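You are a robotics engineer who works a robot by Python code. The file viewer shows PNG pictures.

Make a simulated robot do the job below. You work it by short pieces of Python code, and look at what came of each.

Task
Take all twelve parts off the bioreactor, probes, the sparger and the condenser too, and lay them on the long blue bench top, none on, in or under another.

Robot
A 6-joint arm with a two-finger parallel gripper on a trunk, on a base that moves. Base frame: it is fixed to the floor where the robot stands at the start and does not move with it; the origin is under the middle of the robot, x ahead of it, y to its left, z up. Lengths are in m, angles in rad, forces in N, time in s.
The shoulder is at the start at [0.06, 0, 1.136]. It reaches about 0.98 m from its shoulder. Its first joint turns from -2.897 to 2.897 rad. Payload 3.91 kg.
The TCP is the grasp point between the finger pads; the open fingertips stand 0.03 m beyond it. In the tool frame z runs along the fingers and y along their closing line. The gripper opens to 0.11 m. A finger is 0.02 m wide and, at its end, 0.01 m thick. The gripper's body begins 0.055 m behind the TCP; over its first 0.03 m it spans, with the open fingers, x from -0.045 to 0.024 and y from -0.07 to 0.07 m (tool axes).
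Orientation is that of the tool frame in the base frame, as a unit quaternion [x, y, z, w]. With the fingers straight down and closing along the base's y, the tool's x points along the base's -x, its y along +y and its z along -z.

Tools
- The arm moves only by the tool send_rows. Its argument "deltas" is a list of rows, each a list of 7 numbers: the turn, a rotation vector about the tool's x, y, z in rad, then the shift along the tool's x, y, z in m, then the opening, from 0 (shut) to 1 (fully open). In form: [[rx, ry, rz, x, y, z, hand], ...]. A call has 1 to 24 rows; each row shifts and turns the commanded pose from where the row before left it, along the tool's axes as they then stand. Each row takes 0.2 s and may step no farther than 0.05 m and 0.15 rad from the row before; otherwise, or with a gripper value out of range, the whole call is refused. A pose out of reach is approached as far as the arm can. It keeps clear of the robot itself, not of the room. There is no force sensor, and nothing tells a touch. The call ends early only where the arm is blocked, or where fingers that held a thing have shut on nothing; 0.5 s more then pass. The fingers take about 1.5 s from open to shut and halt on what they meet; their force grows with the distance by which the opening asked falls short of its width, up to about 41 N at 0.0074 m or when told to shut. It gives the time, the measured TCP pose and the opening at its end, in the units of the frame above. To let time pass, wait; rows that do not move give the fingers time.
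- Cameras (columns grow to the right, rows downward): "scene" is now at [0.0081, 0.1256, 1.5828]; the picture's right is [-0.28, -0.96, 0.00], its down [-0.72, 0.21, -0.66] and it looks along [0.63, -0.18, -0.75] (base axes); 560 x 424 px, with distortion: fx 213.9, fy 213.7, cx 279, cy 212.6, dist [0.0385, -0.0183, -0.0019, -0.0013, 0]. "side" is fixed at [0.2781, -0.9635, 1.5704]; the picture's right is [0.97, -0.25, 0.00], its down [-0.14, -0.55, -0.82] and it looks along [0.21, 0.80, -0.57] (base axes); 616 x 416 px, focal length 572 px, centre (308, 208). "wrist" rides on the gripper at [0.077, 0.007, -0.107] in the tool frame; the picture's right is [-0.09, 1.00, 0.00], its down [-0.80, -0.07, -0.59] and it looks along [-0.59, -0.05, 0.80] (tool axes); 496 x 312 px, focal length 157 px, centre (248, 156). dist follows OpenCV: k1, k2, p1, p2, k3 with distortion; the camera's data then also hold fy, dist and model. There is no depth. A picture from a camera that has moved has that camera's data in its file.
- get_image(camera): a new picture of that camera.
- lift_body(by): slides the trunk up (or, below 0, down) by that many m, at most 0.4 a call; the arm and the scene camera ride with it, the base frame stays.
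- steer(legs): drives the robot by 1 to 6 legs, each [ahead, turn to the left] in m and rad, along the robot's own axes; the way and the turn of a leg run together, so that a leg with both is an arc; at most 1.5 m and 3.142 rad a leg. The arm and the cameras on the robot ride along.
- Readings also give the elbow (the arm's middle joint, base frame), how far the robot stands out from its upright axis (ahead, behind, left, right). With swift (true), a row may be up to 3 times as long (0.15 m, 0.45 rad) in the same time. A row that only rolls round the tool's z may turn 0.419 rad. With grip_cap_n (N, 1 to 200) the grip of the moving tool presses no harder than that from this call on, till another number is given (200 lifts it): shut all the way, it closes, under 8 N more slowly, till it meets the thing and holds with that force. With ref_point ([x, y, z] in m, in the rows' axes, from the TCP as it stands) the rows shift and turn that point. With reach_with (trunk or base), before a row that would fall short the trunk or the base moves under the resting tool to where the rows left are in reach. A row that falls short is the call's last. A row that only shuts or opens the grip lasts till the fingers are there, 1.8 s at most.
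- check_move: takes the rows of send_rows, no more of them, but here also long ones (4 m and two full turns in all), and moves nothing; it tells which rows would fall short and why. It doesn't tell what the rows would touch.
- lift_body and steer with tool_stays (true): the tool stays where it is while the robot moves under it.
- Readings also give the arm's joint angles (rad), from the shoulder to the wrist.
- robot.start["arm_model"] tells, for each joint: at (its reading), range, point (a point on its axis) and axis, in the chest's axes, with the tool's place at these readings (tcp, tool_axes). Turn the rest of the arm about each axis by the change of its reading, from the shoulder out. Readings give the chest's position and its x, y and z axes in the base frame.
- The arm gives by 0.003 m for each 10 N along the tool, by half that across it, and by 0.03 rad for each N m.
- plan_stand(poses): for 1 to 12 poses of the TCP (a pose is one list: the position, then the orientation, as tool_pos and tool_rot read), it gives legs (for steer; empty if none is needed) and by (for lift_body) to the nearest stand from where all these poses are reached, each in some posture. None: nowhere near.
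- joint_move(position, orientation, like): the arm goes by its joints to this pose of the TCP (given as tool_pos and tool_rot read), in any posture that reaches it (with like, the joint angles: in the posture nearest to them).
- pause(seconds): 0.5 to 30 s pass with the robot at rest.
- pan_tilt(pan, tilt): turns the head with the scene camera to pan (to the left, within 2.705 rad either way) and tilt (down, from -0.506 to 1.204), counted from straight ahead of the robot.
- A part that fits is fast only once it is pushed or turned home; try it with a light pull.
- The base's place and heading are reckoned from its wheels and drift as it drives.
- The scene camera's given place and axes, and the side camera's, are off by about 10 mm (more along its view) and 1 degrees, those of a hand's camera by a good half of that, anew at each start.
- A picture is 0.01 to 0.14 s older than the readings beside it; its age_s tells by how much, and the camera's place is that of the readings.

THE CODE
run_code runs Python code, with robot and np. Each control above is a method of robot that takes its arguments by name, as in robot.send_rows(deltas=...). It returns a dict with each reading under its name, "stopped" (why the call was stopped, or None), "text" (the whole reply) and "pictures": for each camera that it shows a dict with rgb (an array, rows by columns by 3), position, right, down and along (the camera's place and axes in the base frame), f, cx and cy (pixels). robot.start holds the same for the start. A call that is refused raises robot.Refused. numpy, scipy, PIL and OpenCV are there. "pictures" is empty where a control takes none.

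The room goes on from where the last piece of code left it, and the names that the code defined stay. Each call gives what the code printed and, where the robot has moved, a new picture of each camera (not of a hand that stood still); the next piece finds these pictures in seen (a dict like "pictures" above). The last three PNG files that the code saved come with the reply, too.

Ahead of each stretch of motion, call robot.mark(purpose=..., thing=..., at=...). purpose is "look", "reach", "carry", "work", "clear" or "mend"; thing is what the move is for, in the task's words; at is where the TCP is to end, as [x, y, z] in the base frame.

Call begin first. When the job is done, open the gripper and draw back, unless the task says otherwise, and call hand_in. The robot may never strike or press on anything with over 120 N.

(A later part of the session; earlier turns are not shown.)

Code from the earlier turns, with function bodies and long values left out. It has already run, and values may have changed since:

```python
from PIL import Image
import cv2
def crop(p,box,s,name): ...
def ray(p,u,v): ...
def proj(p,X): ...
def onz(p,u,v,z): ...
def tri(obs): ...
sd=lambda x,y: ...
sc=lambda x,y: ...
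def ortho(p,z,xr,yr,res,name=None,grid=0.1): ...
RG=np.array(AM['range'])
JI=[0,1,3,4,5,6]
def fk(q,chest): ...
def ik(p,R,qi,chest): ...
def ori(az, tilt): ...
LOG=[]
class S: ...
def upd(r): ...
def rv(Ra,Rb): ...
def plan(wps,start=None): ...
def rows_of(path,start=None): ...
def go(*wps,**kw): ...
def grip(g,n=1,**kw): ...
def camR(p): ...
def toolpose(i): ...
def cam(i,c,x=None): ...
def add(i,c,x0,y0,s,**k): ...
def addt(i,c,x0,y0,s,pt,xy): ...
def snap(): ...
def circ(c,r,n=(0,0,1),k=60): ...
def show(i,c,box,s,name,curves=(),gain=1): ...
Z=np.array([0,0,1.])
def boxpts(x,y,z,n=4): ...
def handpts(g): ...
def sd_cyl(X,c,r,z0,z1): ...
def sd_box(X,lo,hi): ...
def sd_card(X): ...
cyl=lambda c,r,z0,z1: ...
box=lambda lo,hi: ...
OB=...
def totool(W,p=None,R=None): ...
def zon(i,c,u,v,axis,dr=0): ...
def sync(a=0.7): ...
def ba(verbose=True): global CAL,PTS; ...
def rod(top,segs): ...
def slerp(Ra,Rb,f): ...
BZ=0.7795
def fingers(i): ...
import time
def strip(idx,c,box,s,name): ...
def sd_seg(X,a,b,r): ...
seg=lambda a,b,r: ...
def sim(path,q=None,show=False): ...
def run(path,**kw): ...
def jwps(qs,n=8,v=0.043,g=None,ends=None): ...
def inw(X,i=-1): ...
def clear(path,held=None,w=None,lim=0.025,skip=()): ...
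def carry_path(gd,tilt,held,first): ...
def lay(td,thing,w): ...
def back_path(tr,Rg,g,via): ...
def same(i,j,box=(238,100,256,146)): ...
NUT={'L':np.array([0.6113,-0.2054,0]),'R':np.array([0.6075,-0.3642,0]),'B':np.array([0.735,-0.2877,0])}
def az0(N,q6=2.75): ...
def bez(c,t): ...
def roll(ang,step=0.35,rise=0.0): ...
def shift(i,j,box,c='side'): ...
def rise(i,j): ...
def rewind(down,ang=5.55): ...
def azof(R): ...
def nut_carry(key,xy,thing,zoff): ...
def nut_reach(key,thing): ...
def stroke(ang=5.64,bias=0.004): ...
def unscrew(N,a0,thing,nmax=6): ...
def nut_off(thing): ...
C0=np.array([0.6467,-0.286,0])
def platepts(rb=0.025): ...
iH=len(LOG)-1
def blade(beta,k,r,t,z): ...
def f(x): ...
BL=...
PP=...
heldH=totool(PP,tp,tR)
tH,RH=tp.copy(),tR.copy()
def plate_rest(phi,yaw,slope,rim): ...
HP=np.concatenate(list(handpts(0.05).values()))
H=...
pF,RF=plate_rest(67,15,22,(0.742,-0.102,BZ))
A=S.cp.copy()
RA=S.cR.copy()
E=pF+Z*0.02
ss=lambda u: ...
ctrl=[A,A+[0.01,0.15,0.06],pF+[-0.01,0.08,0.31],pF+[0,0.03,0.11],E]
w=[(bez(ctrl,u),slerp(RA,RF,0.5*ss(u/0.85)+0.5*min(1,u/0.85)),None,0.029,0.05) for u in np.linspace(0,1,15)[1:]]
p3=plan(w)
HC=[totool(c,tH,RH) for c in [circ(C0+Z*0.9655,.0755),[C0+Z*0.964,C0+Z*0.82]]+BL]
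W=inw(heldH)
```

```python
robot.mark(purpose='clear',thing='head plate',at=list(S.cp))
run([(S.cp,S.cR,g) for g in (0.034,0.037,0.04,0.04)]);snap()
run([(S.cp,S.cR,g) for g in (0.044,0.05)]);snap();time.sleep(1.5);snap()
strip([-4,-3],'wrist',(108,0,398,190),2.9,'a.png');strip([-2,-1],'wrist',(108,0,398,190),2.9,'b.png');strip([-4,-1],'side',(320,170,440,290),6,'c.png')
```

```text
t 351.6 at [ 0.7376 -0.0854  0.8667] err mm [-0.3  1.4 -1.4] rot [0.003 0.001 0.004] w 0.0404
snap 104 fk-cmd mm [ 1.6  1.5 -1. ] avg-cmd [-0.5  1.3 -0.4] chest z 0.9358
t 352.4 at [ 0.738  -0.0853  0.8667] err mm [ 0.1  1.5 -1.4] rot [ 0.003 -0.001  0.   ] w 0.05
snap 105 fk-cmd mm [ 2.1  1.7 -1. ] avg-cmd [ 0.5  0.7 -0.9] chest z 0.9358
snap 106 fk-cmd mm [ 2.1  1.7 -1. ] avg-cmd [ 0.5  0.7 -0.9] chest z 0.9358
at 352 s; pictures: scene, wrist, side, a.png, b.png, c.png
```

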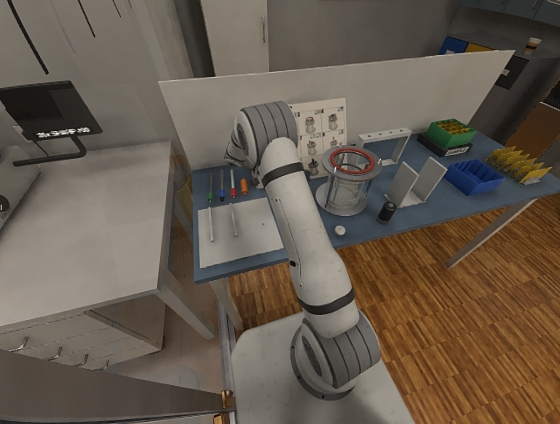

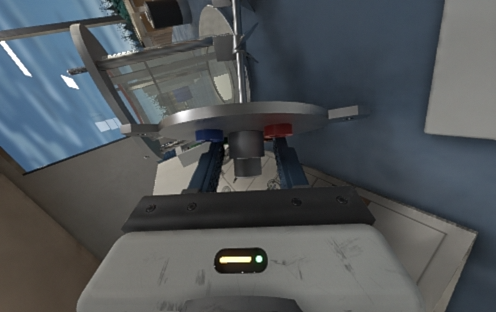

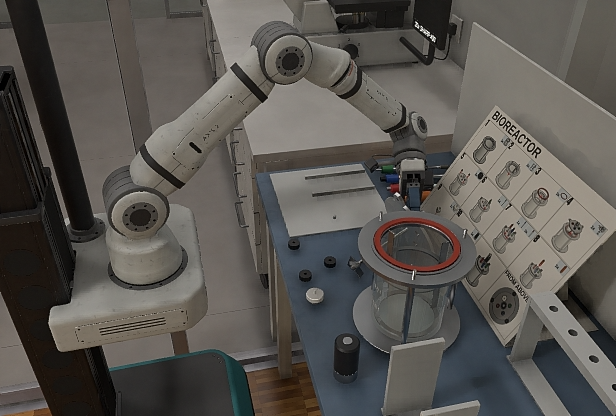

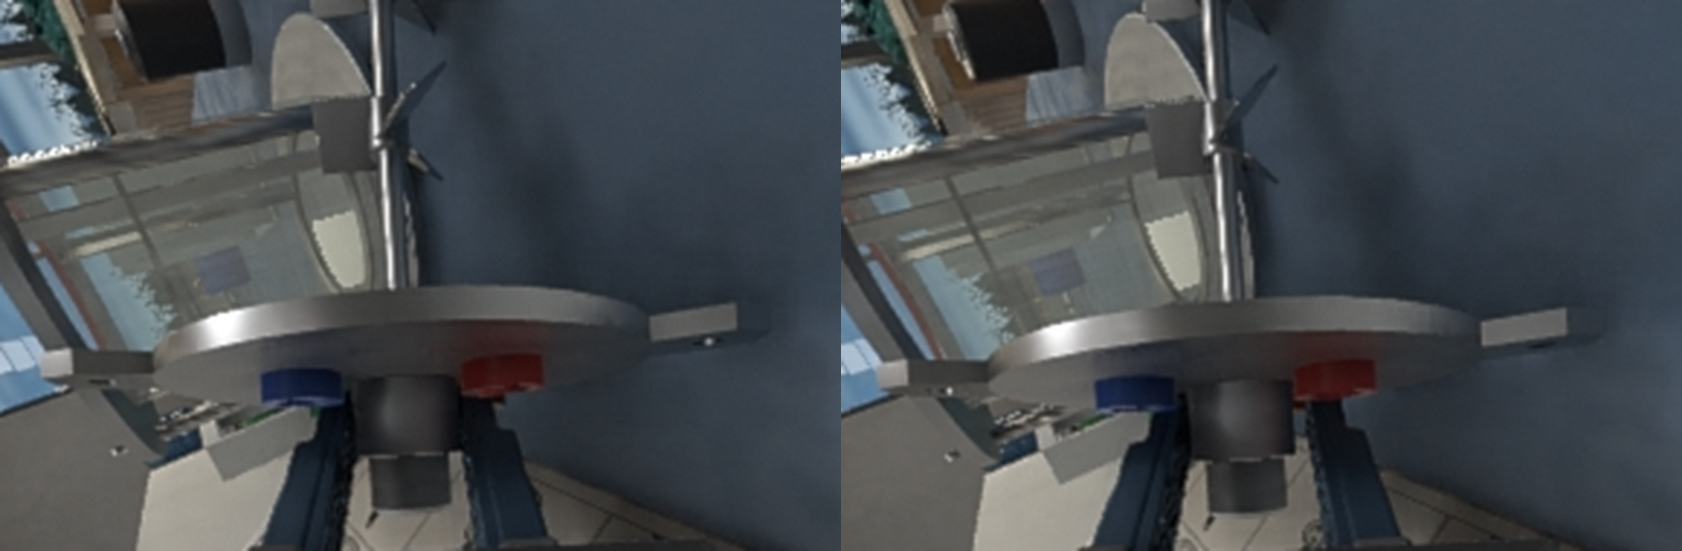

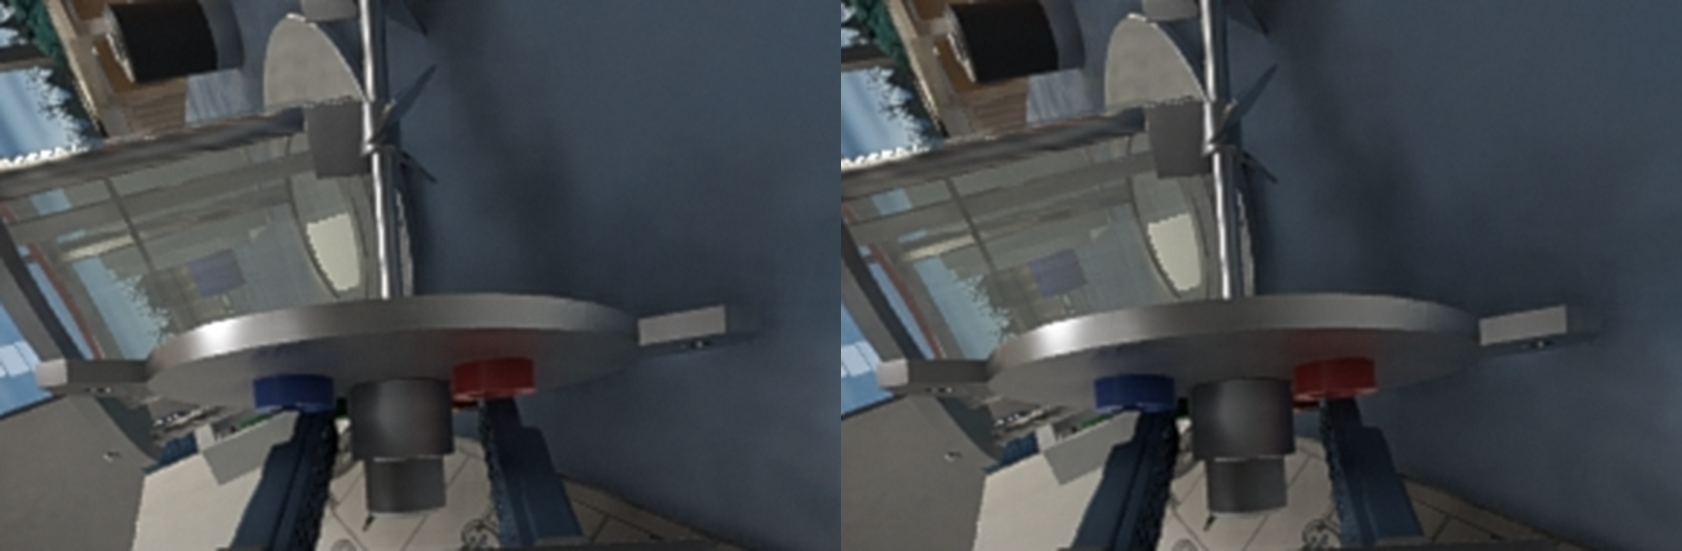

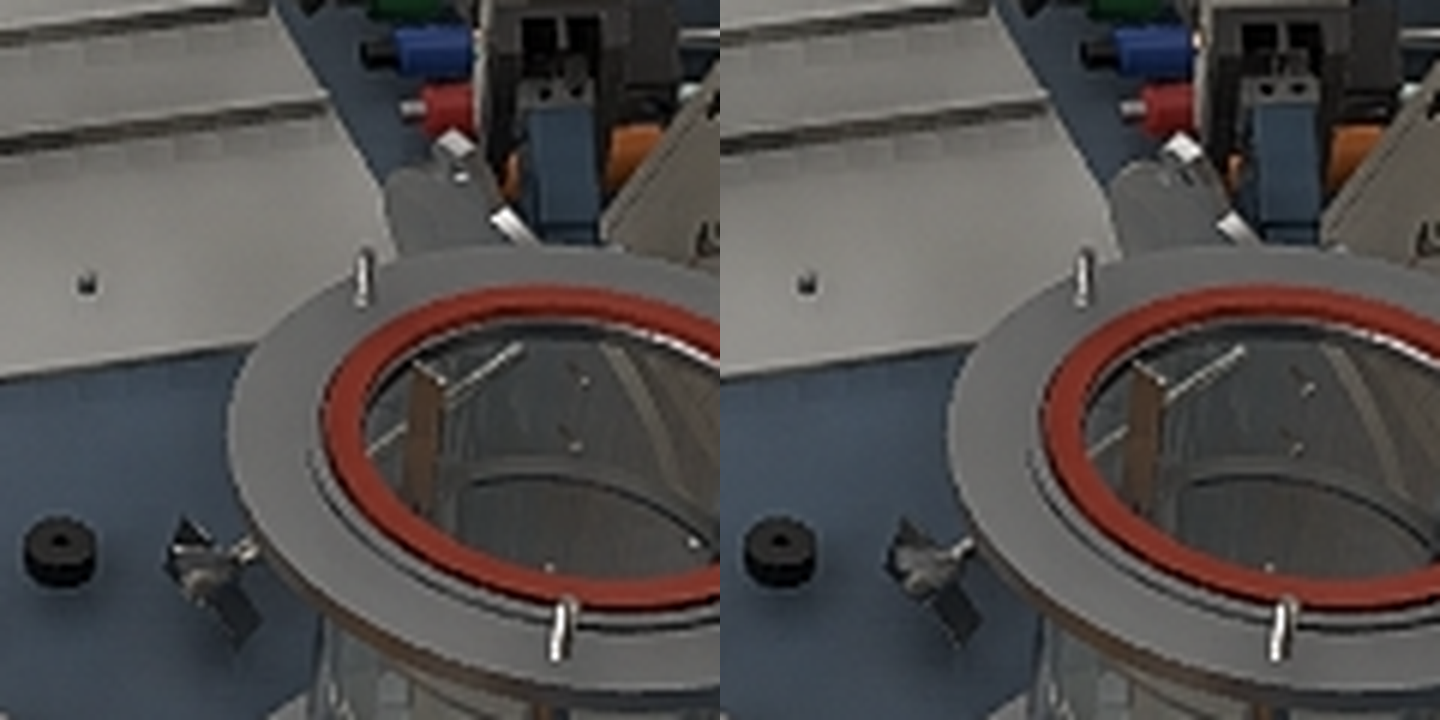

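```python
import inspect
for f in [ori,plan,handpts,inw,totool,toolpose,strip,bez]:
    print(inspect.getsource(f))
d=snap()
show(-1,'side',(250,130,616,416),3,'a.png')
show(-1,'scene',(180,100,480,330),3.5,'b.png')
show(-1,'wrist',(0,0,496,312),2,'c.png')
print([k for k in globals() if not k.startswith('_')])
```

```text
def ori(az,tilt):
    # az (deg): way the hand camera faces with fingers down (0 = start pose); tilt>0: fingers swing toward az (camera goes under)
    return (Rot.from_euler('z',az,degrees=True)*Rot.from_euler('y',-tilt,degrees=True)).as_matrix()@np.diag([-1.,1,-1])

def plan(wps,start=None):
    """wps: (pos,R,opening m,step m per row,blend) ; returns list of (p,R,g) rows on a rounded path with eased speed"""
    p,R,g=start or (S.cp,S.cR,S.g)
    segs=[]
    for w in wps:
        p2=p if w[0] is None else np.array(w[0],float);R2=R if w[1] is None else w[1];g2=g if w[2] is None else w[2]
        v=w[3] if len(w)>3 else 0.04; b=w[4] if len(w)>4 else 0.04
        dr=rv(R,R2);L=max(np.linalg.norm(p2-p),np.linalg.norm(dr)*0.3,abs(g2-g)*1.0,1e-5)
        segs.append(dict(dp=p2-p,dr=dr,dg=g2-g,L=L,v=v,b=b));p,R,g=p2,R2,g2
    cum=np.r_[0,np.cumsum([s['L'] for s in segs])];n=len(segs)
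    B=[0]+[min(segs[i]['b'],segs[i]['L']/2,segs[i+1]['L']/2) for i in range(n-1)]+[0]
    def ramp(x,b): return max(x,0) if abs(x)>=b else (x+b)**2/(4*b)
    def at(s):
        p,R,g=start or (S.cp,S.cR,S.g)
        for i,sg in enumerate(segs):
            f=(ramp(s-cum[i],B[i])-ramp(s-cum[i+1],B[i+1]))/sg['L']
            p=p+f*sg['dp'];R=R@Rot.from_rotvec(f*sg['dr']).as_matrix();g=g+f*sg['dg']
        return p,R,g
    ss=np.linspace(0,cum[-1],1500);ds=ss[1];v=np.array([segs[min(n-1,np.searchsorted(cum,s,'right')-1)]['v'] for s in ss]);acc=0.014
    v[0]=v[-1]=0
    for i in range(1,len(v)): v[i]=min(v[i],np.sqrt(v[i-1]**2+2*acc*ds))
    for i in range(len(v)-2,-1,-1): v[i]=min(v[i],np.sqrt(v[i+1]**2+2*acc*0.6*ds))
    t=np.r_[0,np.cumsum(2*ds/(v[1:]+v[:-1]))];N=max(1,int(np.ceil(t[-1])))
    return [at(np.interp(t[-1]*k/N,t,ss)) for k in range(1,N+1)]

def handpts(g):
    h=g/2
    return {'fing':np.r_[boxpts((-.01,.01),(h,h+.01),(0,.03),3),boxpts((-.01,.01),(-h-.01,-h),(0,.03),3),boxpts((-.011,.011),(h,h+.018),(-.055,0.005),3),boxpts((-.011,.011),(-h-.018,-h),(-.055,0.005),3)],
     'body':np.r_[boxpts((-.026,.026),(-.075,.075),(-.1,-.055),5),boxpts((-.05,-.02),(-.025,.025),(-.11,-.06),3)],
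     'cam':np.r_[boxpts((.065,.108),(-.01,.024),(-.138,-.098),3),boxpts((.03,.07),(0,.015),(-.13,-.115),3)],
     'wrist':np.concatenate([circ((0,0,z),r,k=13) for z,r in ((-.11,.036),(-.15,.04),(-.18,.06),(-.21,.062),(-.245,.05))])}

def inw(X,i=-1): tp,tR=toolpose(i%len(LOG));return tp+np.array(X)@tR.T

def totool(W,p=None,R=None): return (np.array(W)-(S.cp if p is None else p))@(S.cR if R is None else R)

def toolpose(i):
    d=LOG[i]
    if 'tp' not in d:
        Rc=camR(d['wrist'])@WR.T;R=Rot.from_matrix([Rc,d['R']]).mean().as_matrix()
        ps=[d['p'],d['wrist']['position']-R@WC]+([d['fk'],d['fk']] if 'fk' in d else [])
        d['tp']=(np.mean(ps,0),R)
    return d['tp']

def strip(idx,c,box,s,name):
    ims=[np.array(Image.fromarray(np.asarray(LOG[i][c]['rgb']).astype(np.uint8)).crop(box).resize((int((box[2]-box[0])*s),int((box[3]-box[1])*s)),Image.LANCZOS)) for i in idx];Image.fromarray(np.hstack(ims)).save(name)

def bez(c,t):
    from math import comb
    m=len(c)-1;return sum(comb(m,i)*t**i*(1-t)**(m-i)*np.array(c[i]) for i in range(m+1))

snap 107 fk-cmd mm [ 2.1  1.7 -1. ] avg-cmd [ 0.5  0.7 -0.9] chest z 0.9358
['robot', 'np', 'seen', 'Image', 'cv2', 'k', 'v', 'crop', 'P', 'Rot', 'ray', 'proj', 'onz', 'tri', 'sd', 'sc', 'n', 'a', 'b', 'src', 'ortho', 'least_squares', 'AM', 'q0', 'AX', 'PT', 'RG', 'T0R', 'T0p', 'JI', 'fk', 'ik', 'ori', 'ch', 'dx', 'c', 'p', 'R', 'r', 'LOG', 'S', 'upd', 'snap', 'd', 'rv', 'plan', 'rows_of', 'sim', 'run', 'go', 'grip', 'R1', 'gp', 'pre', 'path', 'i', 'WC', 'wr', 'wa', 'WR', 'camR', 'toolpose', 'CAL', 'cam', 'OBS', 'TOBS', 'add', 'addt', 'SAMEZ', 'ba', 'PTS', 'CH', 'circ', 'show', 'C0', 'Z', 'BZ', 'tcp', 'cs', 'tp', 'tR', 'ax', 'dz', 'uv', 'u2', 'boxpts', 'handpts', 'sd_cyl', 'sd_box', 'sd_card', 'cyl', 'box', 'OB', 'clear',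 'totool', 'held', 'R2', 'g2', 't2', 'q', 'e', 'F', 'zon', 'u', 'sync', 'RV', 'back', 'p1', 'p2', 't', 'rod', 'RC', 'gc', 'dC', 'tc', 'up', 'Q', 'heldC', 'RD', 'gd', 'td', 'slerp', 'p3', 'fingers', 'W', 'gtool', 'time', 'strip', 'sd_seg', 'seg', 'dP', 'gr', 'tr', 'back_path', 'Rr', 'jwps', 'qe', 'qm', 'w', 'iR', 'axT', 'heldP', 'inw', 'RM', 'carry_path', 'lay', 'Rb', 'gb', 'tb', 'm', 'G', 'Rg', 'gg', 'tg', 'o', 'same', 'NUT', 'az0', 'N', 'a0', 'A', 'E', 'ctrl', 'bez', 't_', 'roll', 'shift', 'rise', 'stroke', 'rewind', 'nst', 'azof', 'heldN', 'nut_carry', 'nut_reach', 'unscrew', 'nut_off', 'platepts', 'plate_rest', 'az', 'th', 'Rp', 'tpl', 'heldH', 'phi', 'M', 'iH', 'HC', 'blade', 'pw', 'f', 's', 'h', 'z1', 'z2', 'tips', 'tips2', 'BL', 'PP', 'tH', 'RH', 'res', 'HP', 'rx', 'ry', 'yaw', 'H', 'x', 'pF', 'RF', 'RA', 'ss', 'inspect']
at 352 s; pictures: a.png, b.png, c.png
```

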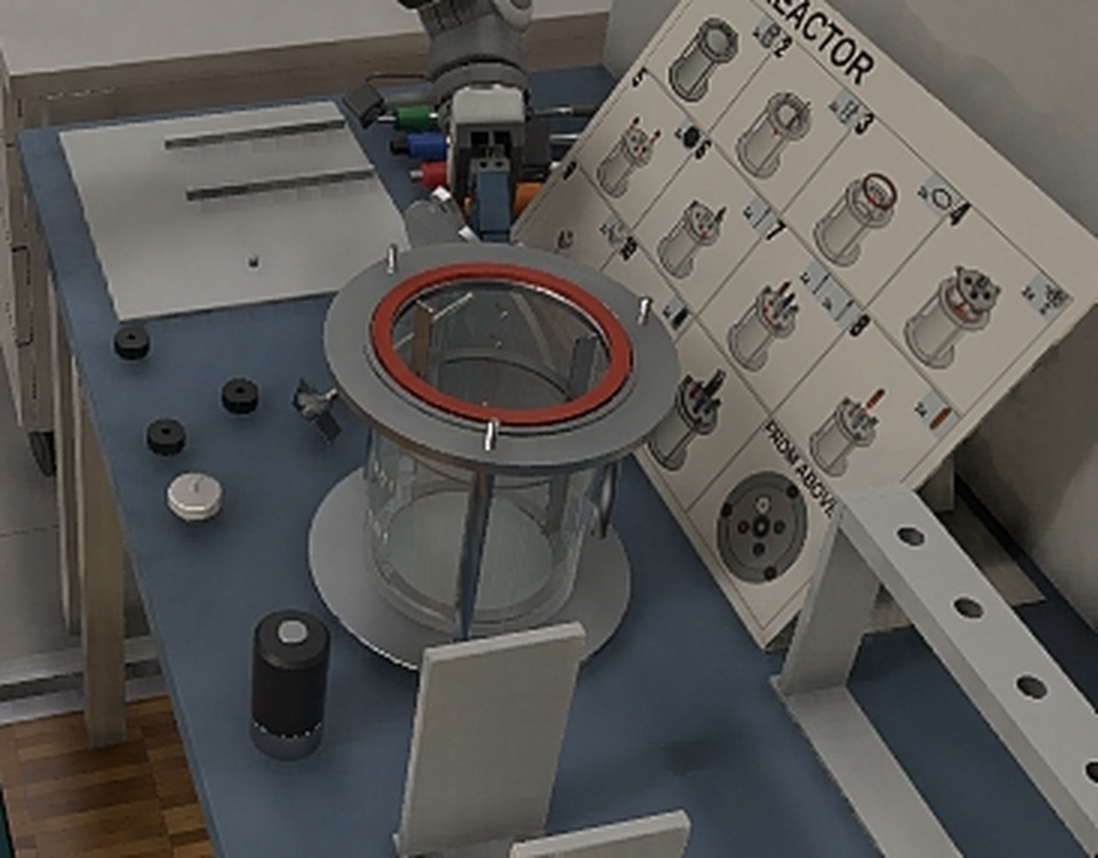

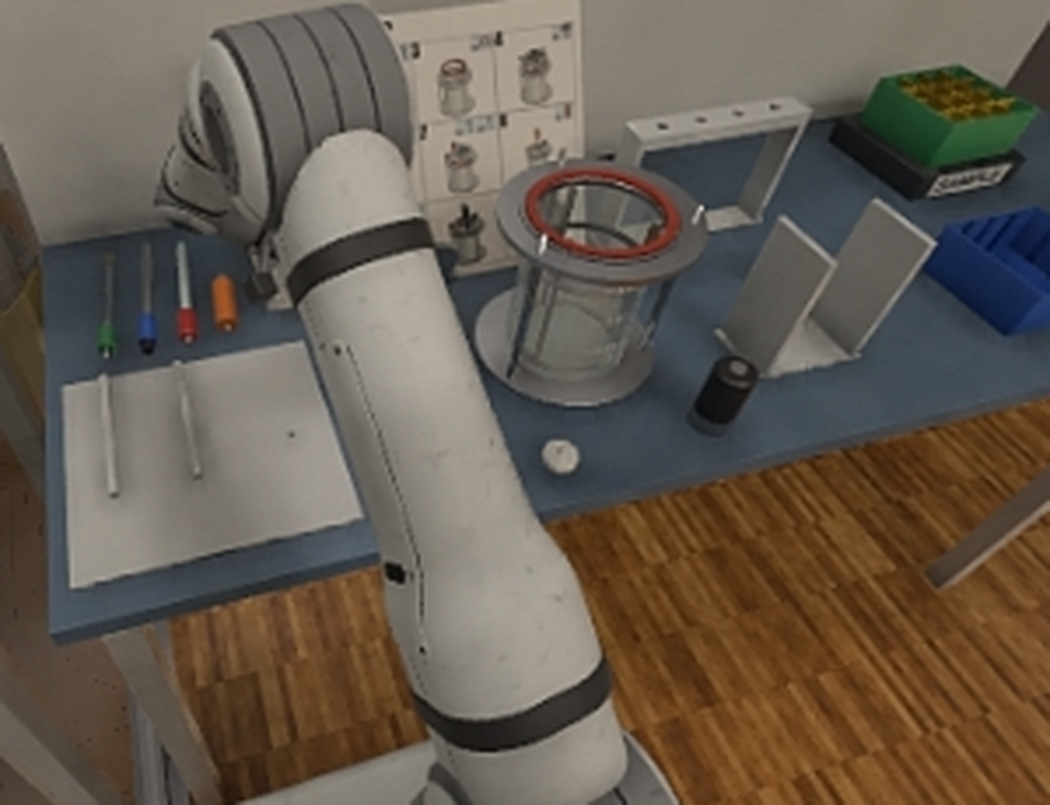

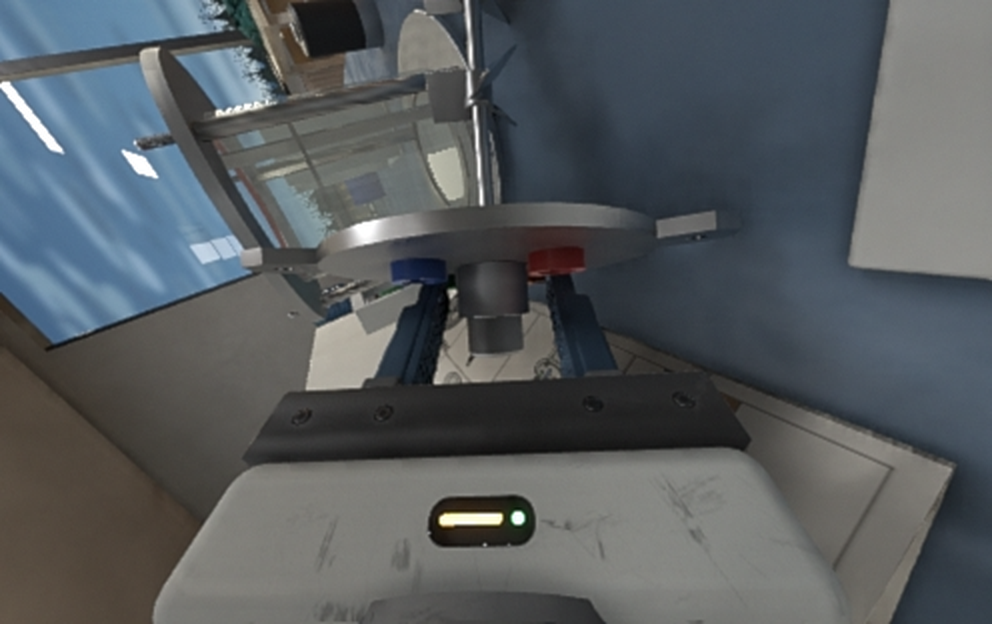

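```python
print(iH,np.shape(HP),np.shape(heldH),np.shape(H),np.shape(PP),tH,RH,pF,RF)
show(-1,'side',(350,200,485,360),7,'a.png',gain=1.3)
show(-1,'scene',(310,135,392,222),11,'b.png',gain=1.3)
show(-1,'side',(465,125,580,225),9,'c.png',gain=1.2)
```

```text
98 (605, 3) (455, 3) (605, 3) (455, 3) [ 0.63   -0.2852  0.9983] [[-0.5889  0.0015  0.8082]
 [ 0.0005  1.     -0.0015]
 [-0.8082 -0.0004 -0.5889]] [ 0.7379 -0.0868  0.8671] [[-0.9472  0.2321 -0.221 ]
 [ 0.3076  0.4653 -0.83  ]
 [-0.0899 -0.8542 -0.5121]]
at 352 s; pictures: a.png, b.png, c.png
```

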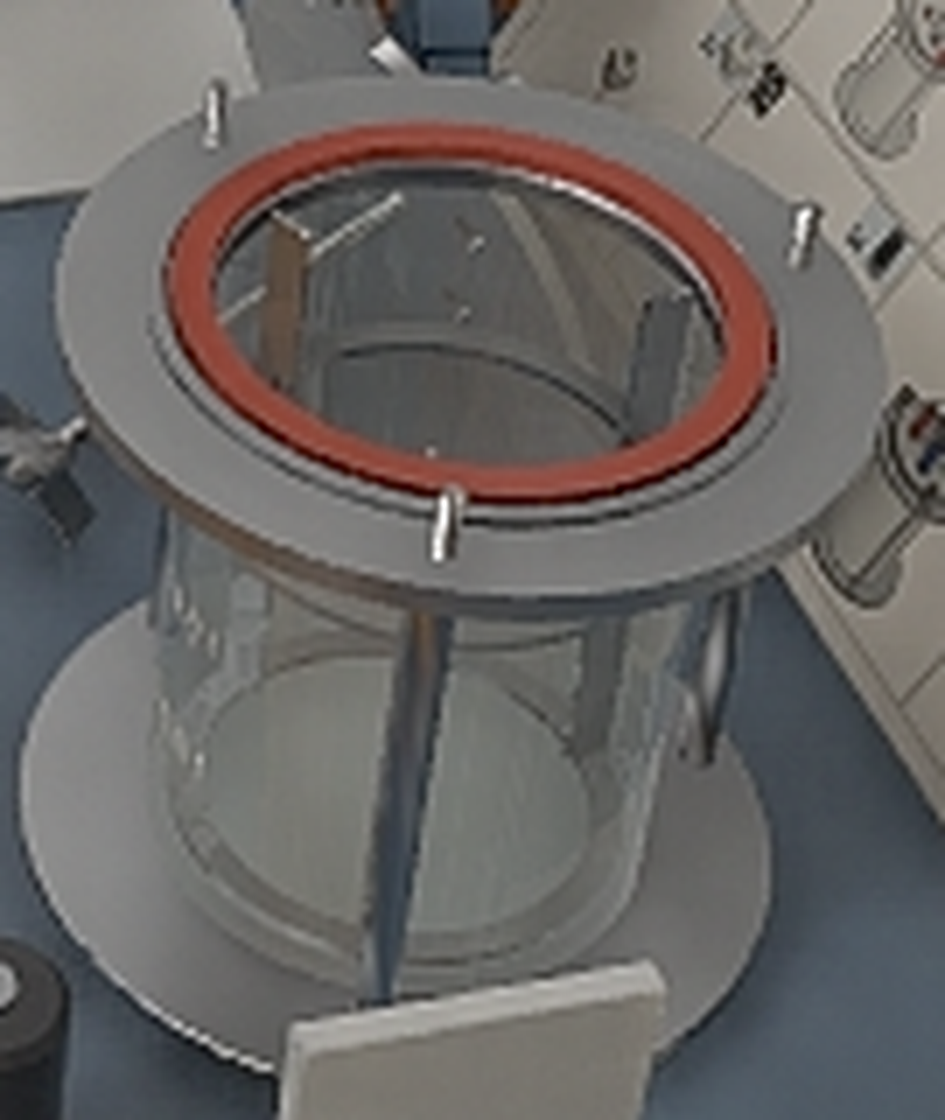

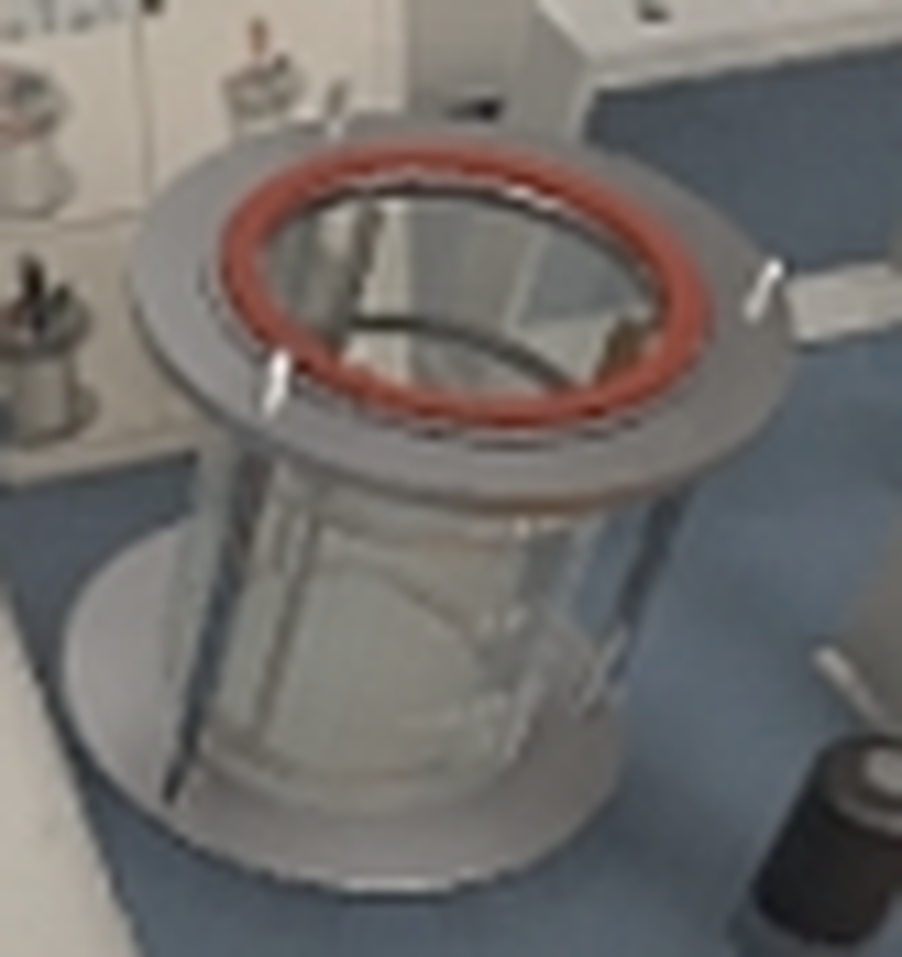

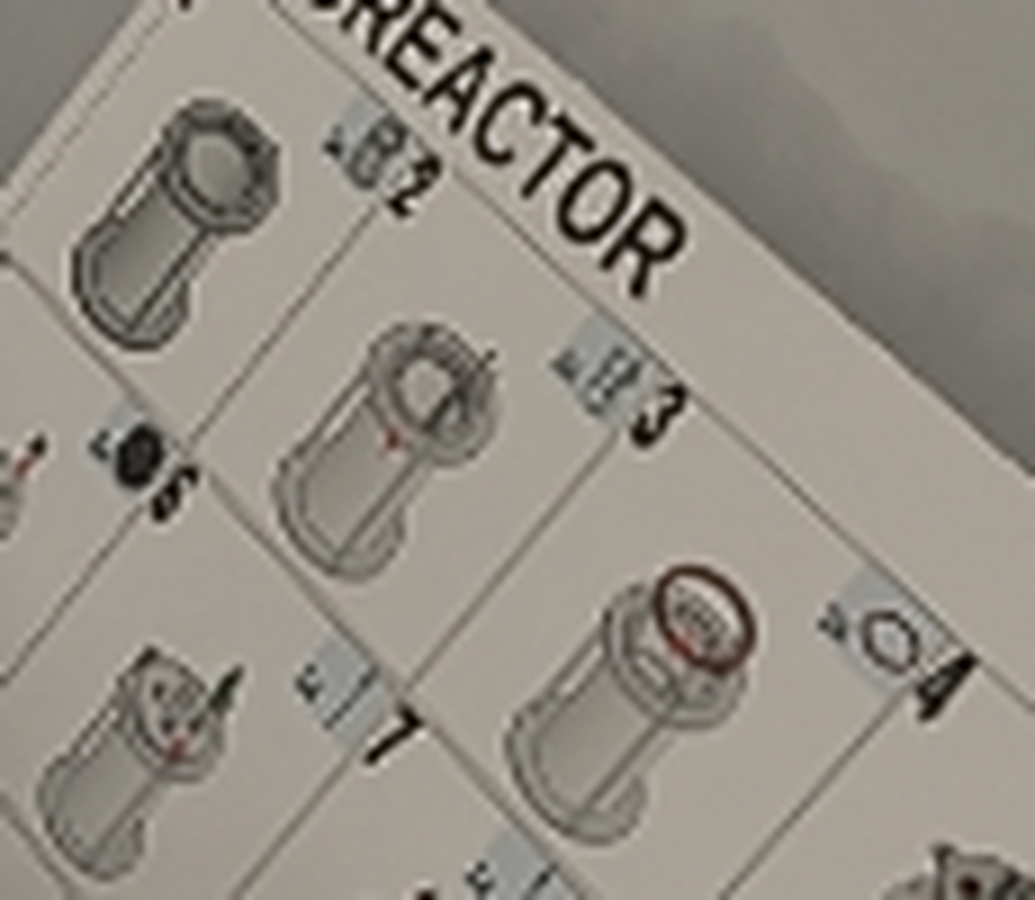

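```python
ortho(cam(-1,'scene'),BZ,(0.38,1.1),(-0.95,0.1),0.001,'a.png')
ortho(cam(-1,'side'),BZ,(0.38,1.1),(-0.95,0.1),0.001,'b.png')
show(-1,'scene',(280,100,560,300),4,'c.png',gain=1.2)
```

```text
at 352 s; pictures: a.png, b.png, c.png
```

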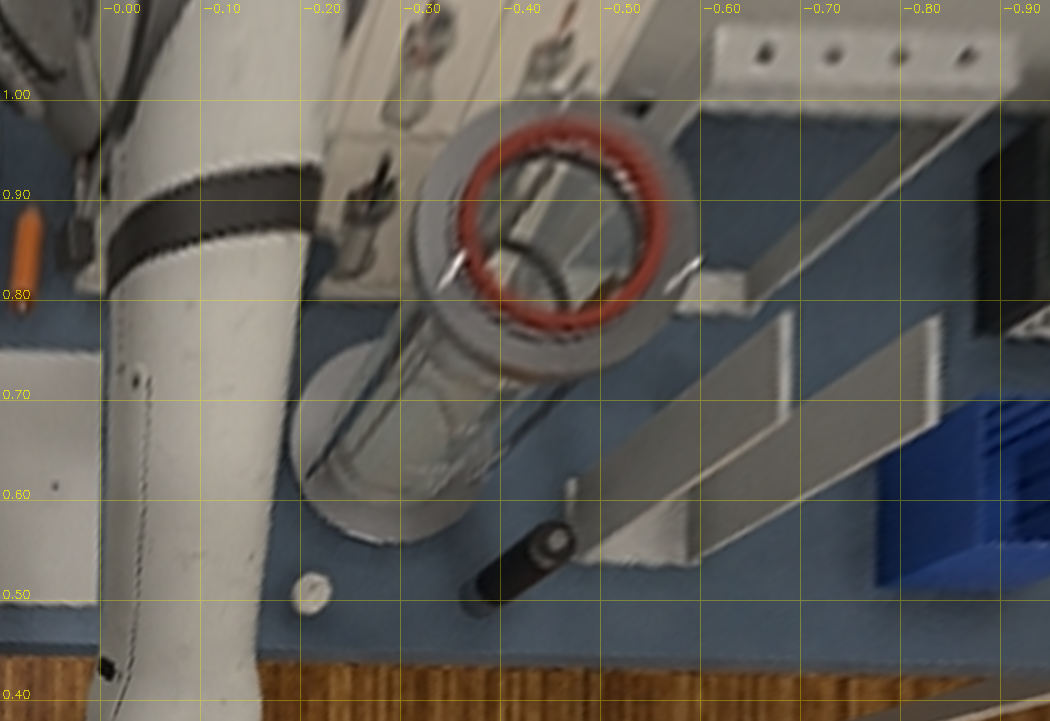

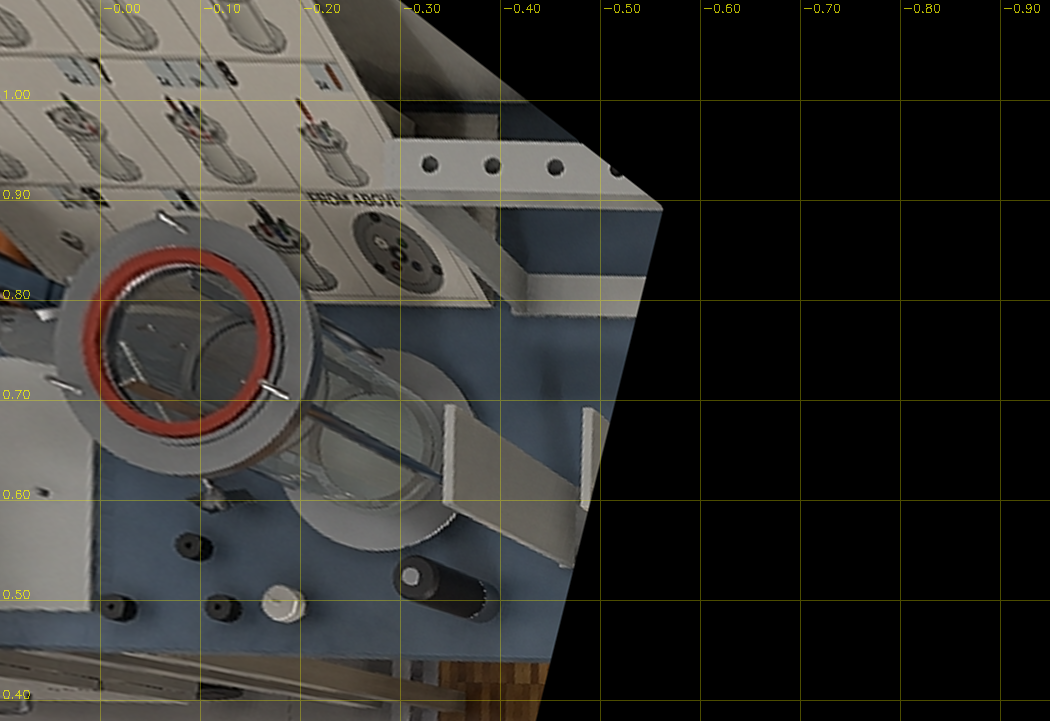

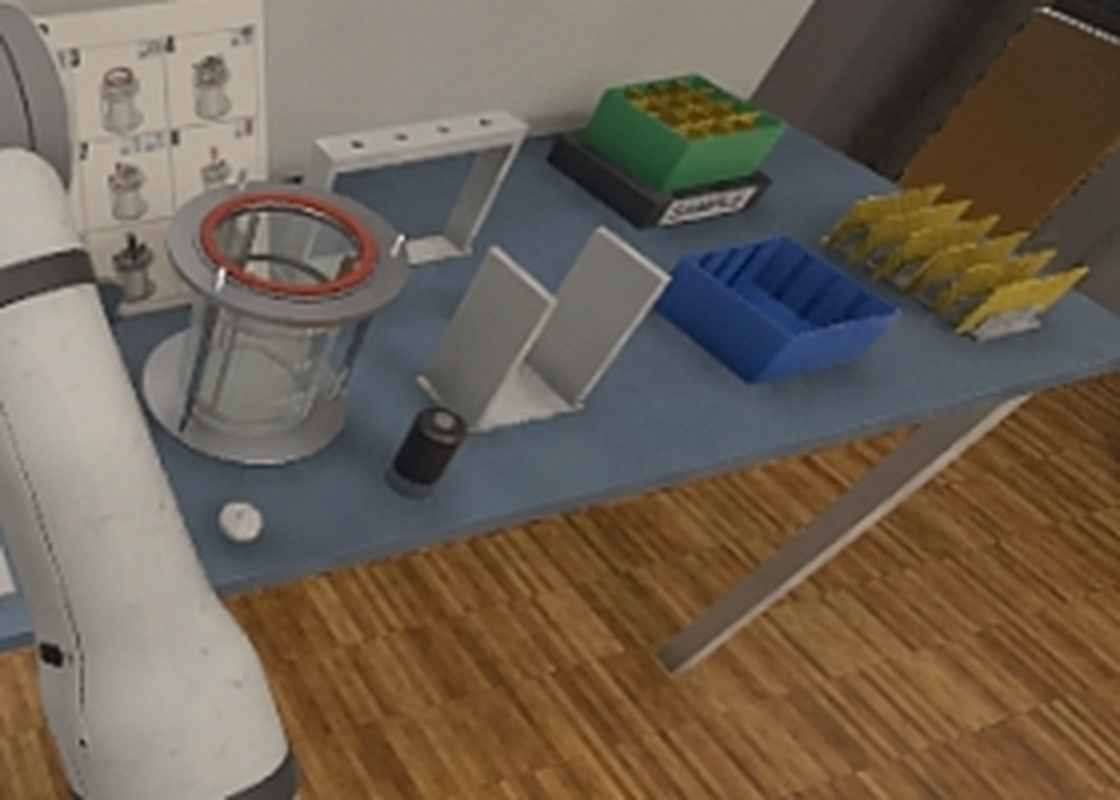

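```python
from scipy.spatial import cKDTree
# head plate as obstacle (points in its pose on the reactor -> tool -> now)
Pl=np.concatenate([platepts()]+[circ(C0+Z*0.971,r,k=40) for r in (0.02,0.035,0.05,0.065)]+[circ(C0+Z*z,0.015,k=16) for z in (0.98,0.99,1.0,1.012)])
PlW=pF+((Pl-tH)@RH)@RF.T
tree=cKDTree(PlW);OB['plate']=lambda X:tree.query(X)[0]
OB['studs']=lambda X:np.min([sd_seg(X,np.r_[N[:2],0.96],np.r_[N[:2],0.978],0.003) for N in NUT.values()],0)
print(RG[JI] if len(RG)==7 else RG)
def er(a): return np.array([np.cos(np.radians(a)),np.sin(np.radians(a)),0])
phiS=168;RS=ori(phiS-90,0)
preS=C0+0.067*er(phiS)+Z*1.03
a1=S.cp+S.cR@np.array([-0.005,0,-0.012]);a2=S.cp+S.cR@np.array([-0.005,0,-0.06])
a3=a2+np.array([-0.01,0.0,0.13])
wps=[(a1,None,None,0.008,0.006),(a2,None,None,0.025,0.025),(a3,slerp(S.cR,RS,0.2),0.04,0.04,0.06),(preS+Z*0.03+np.array([0.01,0.03,0]),slerp(S.cR,RS,0.95),0.02,0.04,0.03),(preS,RS,0.02,0.03)]
path=plan(wps);Q=sim(path,show=True);clear(path,lim=0.035)
print(a1,a2,a3,preS)
```

```text
[[-2.8623  2.8623]
 [-1.4661  2.0595]
 [ 0.0349  2.5656]
 [-2.8623  2.8623]
 [-2.0071  2.0071]
 [-3.002   3.002 ]]
rows 23 ik err 0.0000 maxstep [0.08 0.08 0.07 0.1  0.09 0.23] min [-0.21  0.12  1.42 -0.92  1.05 -1.96] max [0.6  0.79 1.78 0.   1.57 0.91] end [ 0.6   0.21  1.68  0.    1.24 -1.96]
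[[-0.14  0.78  1.51 -0.92  1.48  0.91]
 [-0.15  0.79  1.49 -0.91  1.5   0.9 ]
 [-0.17  0.79  1.47 -0.9   1.52  0.89]
 [-0.19  0.78  1.43 -0.88  1.56  0.87]
 [-0.21  0.75  1.42 -0.88  1.57  0.81]
 [-0.21  0.67  1.45 -0.87  1.54  0.68]
 [-0.2   0.59  1.46 -0.86  1.52  0.53]
 [-0.19  0.51  1.49 -0.83  1.47  0.39]
 [-0.16  0.44  1.54 -0.81  1.41  0.25]
 [-0.12  0.37  1.61 -0.77  1.32  0.11]
 [-0.07  0.3   1.67 -0.72  1.23 -0.05]
 [-0.01  0.25  1.72 -0.66  1.16 -0.23]
 [ 0.06  0.2   1.75 -0.58  1.1  -0.42]
 [ 0.13  0.16  1.77 -0.49  1.07 -0.64]
 [ 0.2   0.14  1.78 -0.38  1.05 -0.87]
 [ 0.28  0.12  1.77 -0.28  1.06 -1.1 ]
 [ 0.36  0.12  1.76 -0.19  1.1  -1.32]
 [ 0.43  0.13  1.73 -0.11  1.15 -1.53]
 [ 0.49  0.14  1.7  -0.05  1.22 -1.71]
 [ 0.54  0.17  1.69 -0.02  1.25 -1.83]
 [ 0.57  0.19  1.69 -0.01  1.25 -1.91]
 [ 0.59  0.21  1.68 -0.    1.24 -1.95]
 [ 0.6   0.21  1.68  0.    1.24 -1.96]]
near: fing-plate 7mm@0, body-card 29mm@1, fing-flange 34mm@22
[ 0.7453 -0.0784  0.8747] [ 0.7559 -0.0385  0.8993] [ 0.7459 -0.0385  1.0293] [ 0.5812 -0.2721  1.03  ]
at 352 s; pictures: none, as the robot has not moved
```

```python
phiS=180;RS=ori(-90,0)
preS=C0+0.067*er(phiS)+Z*1.025
wps=[(a1,None,None,0.008,0.006),(a2,None,None,0.025,0.025),(a3,slerp(S.cR,RS,0.2),0.04,0.04,0.06),(preS+Z*0.035+np.array([0.01,0.03,0]),slerp(S.cR,RS,0.95),0.02,0.04,0.03),(preS,RS,0.02,0.03)]
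path=plan(wps);Q=sim(path);clear(path[3:],lim=0.035)
assert S.ikerr<0.002 and S.clr>0.015
robot.mark(purpose='clear',thing='head plate',at=list(path[4][0]))
run(path[:5])
robot.mark(purpose='reach',thing='seal ring',at=list(C0+0.067*er(phiS)+Z*0.9925))
run(path[5:])
snap()
show(-1,'wrist',(130,60,430,260),4,'a.png',gain=1.3)
show(-1,'side',(250,130,616,416),3,'b.png')
```

```text
rows 20 ik err 0.0000 maxstep [0.09 0.06 0.06 0.08 0.06 0.05] min [-0.2   0.21  1.29 -0.92  1.24  0.85] max [0.63 0.79 1.67 0.   1.72 1.04] end [0.63 0.23 1.67 0.   1.24 0.95]
near: fing-plate 23mm@0, fing-flange 29mm@16, body-card 33mm@0
t 354.3 at [ 0.754  -0.0377  0.9209] err mm [-0.2  0.9 -1.1] rot [-0.001 -0.001 -0.   ] w 0.0468
t 357.9 at [ 0.5789 -0.2855  1.0233] err mm [-0.8  0.5 -1.7] rot [-0.003  0.003  0.004] w 0.0201
snap 108 fk-cmd mm [ 1.8 -0.2 -2.4] avg-cmd [-0.7  0.3 -1.8] chest z 0.935
at 358 s; pictures: scene, wrist, side, a.png, b.png
```

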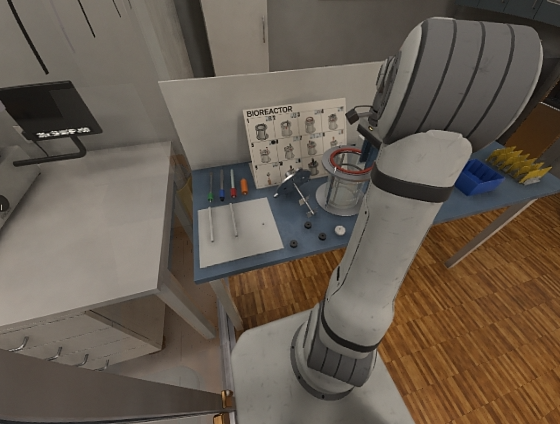

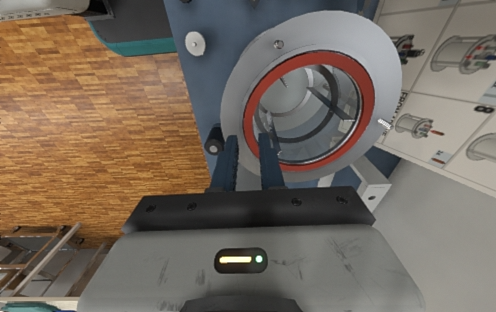

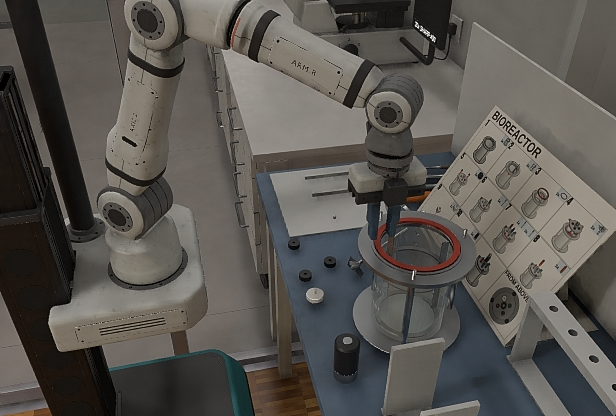

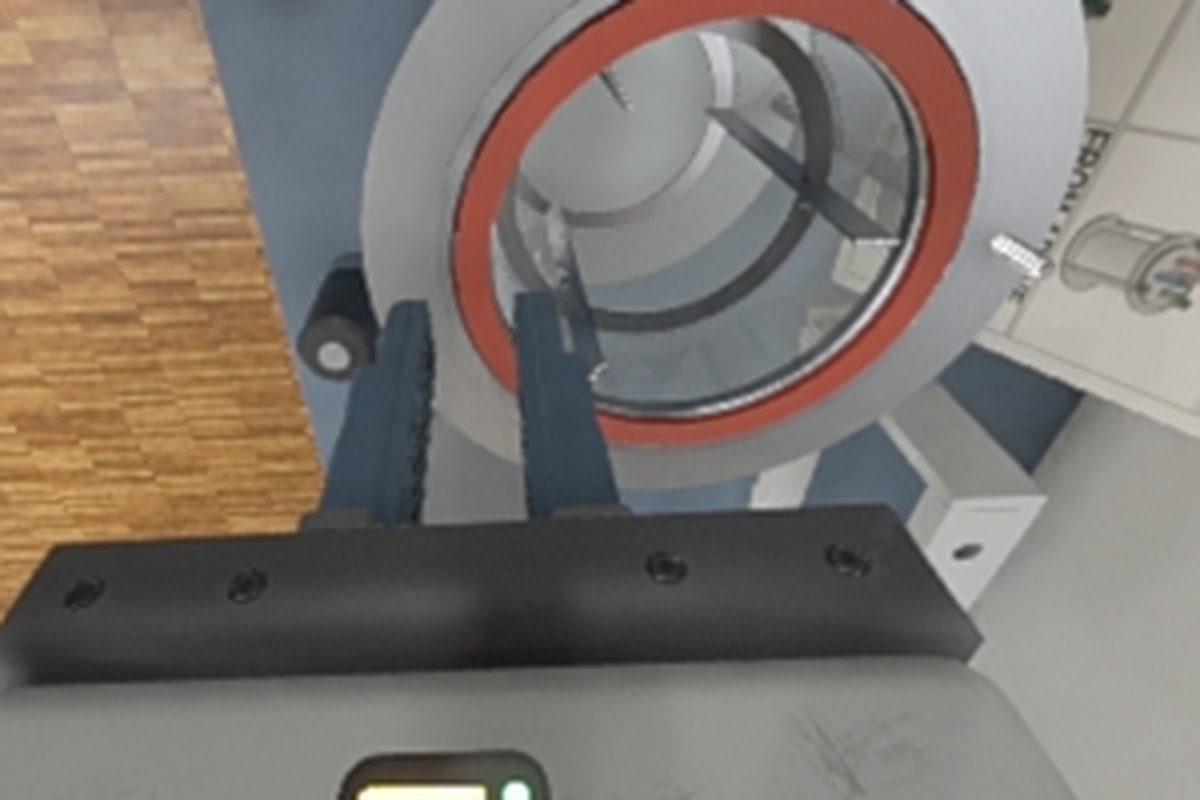

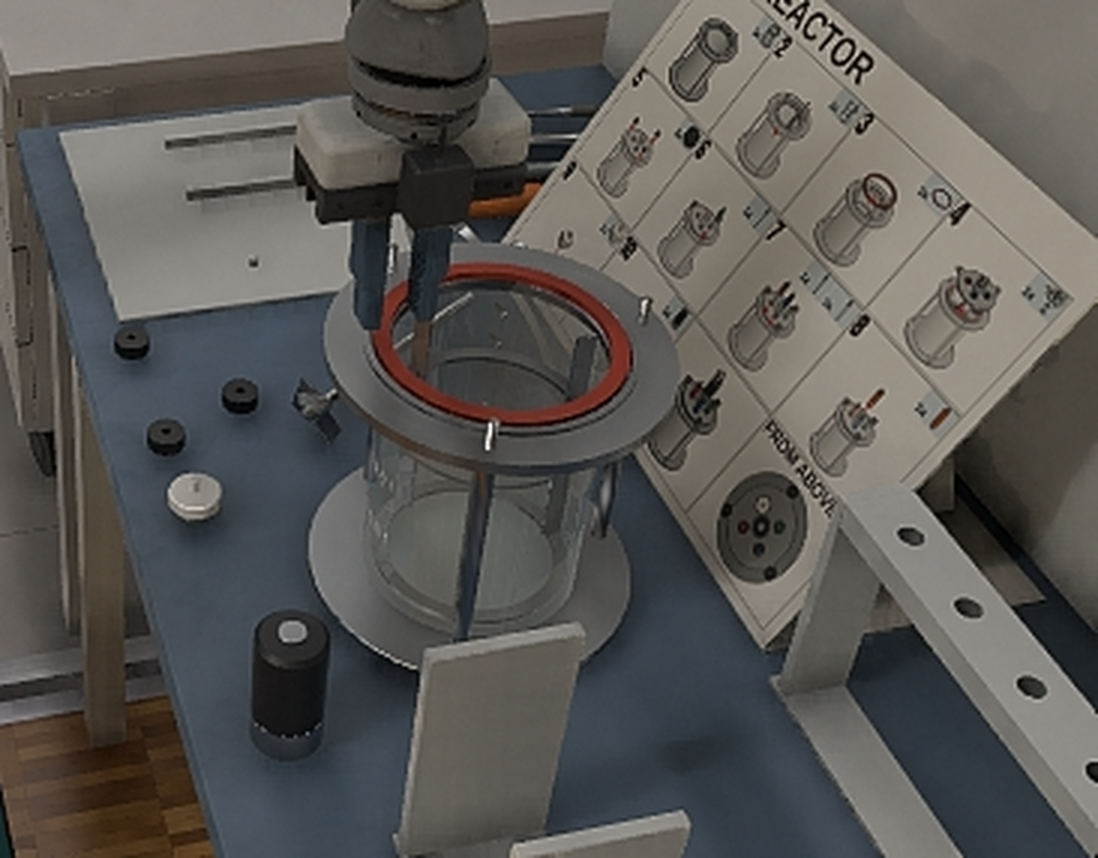

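```python
def avgpic(c,n=8):
    return np.mean([np.asarray(robot.get_image(camera=c)['pictures'][c]['rgb']).astype(float) for _ in range(n)],0)
for c in ('wrist','side'): LOG[-1][c]['rgb']=avgpic(c)
show(-1,'wrist',(215,5,405,195),6,'a.png',gain=1.2)
# polar unwrap at the ring's top height
def polar(i,c,z,a0,a1,r0=0.05,r1=0.085,cen=None,res=0.0001):
    cen=C0 if cen is None else cen;p=cam(i,c);A=np.radians(np.linspace(a0,a1,1200));Rr=np.arange(r1,r0,-res)
    AA,RR=np.meshgrid(A,Rr);W=np.stack([cen[0]+RR*np.cos(AA),cen[1]+RR*np.sin(AA),np.full(AA.shape,z)],-1).reshape(-1,3)
    uv=proj(p,W).reshape(AA.shape+(2,)).astype(np.float32)-0.5
    im=cv2.remap(np.asarray(p['rgb']).astype(np.uint8),uv[...,0],uv[...,1],cv2.INTER_CUBIC)
    for r in np.arange(r0,r1,0.005): y=int((r1-r)/res);cv2.line(im,(0,y),(25,y),(255,255,0));cv2.putText(im,'%.0f'%(r*1000),(28,y+4),0,0.4,(255,255,0))
    for a in np.arange(np.ceil(a0/30)*30,a1,30): x=int((a-a0)/(a1-a0)*1200);cv2.line(im,(x,0),(x,10),(255,255,0));cv2.putText(im,'%d'%a,(x,22),0,0.4,(255,255,0))
    return im
Image.fromarray(np.vstack([polar(-1,'wrist',0.9655,-180,180),polar(107,'side',0.9655,-180,180),polar(107,'scene',0.9655,-180,180)])).save('b.png')
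```

```text
at 358 s; pictures: a.png, b.png
```

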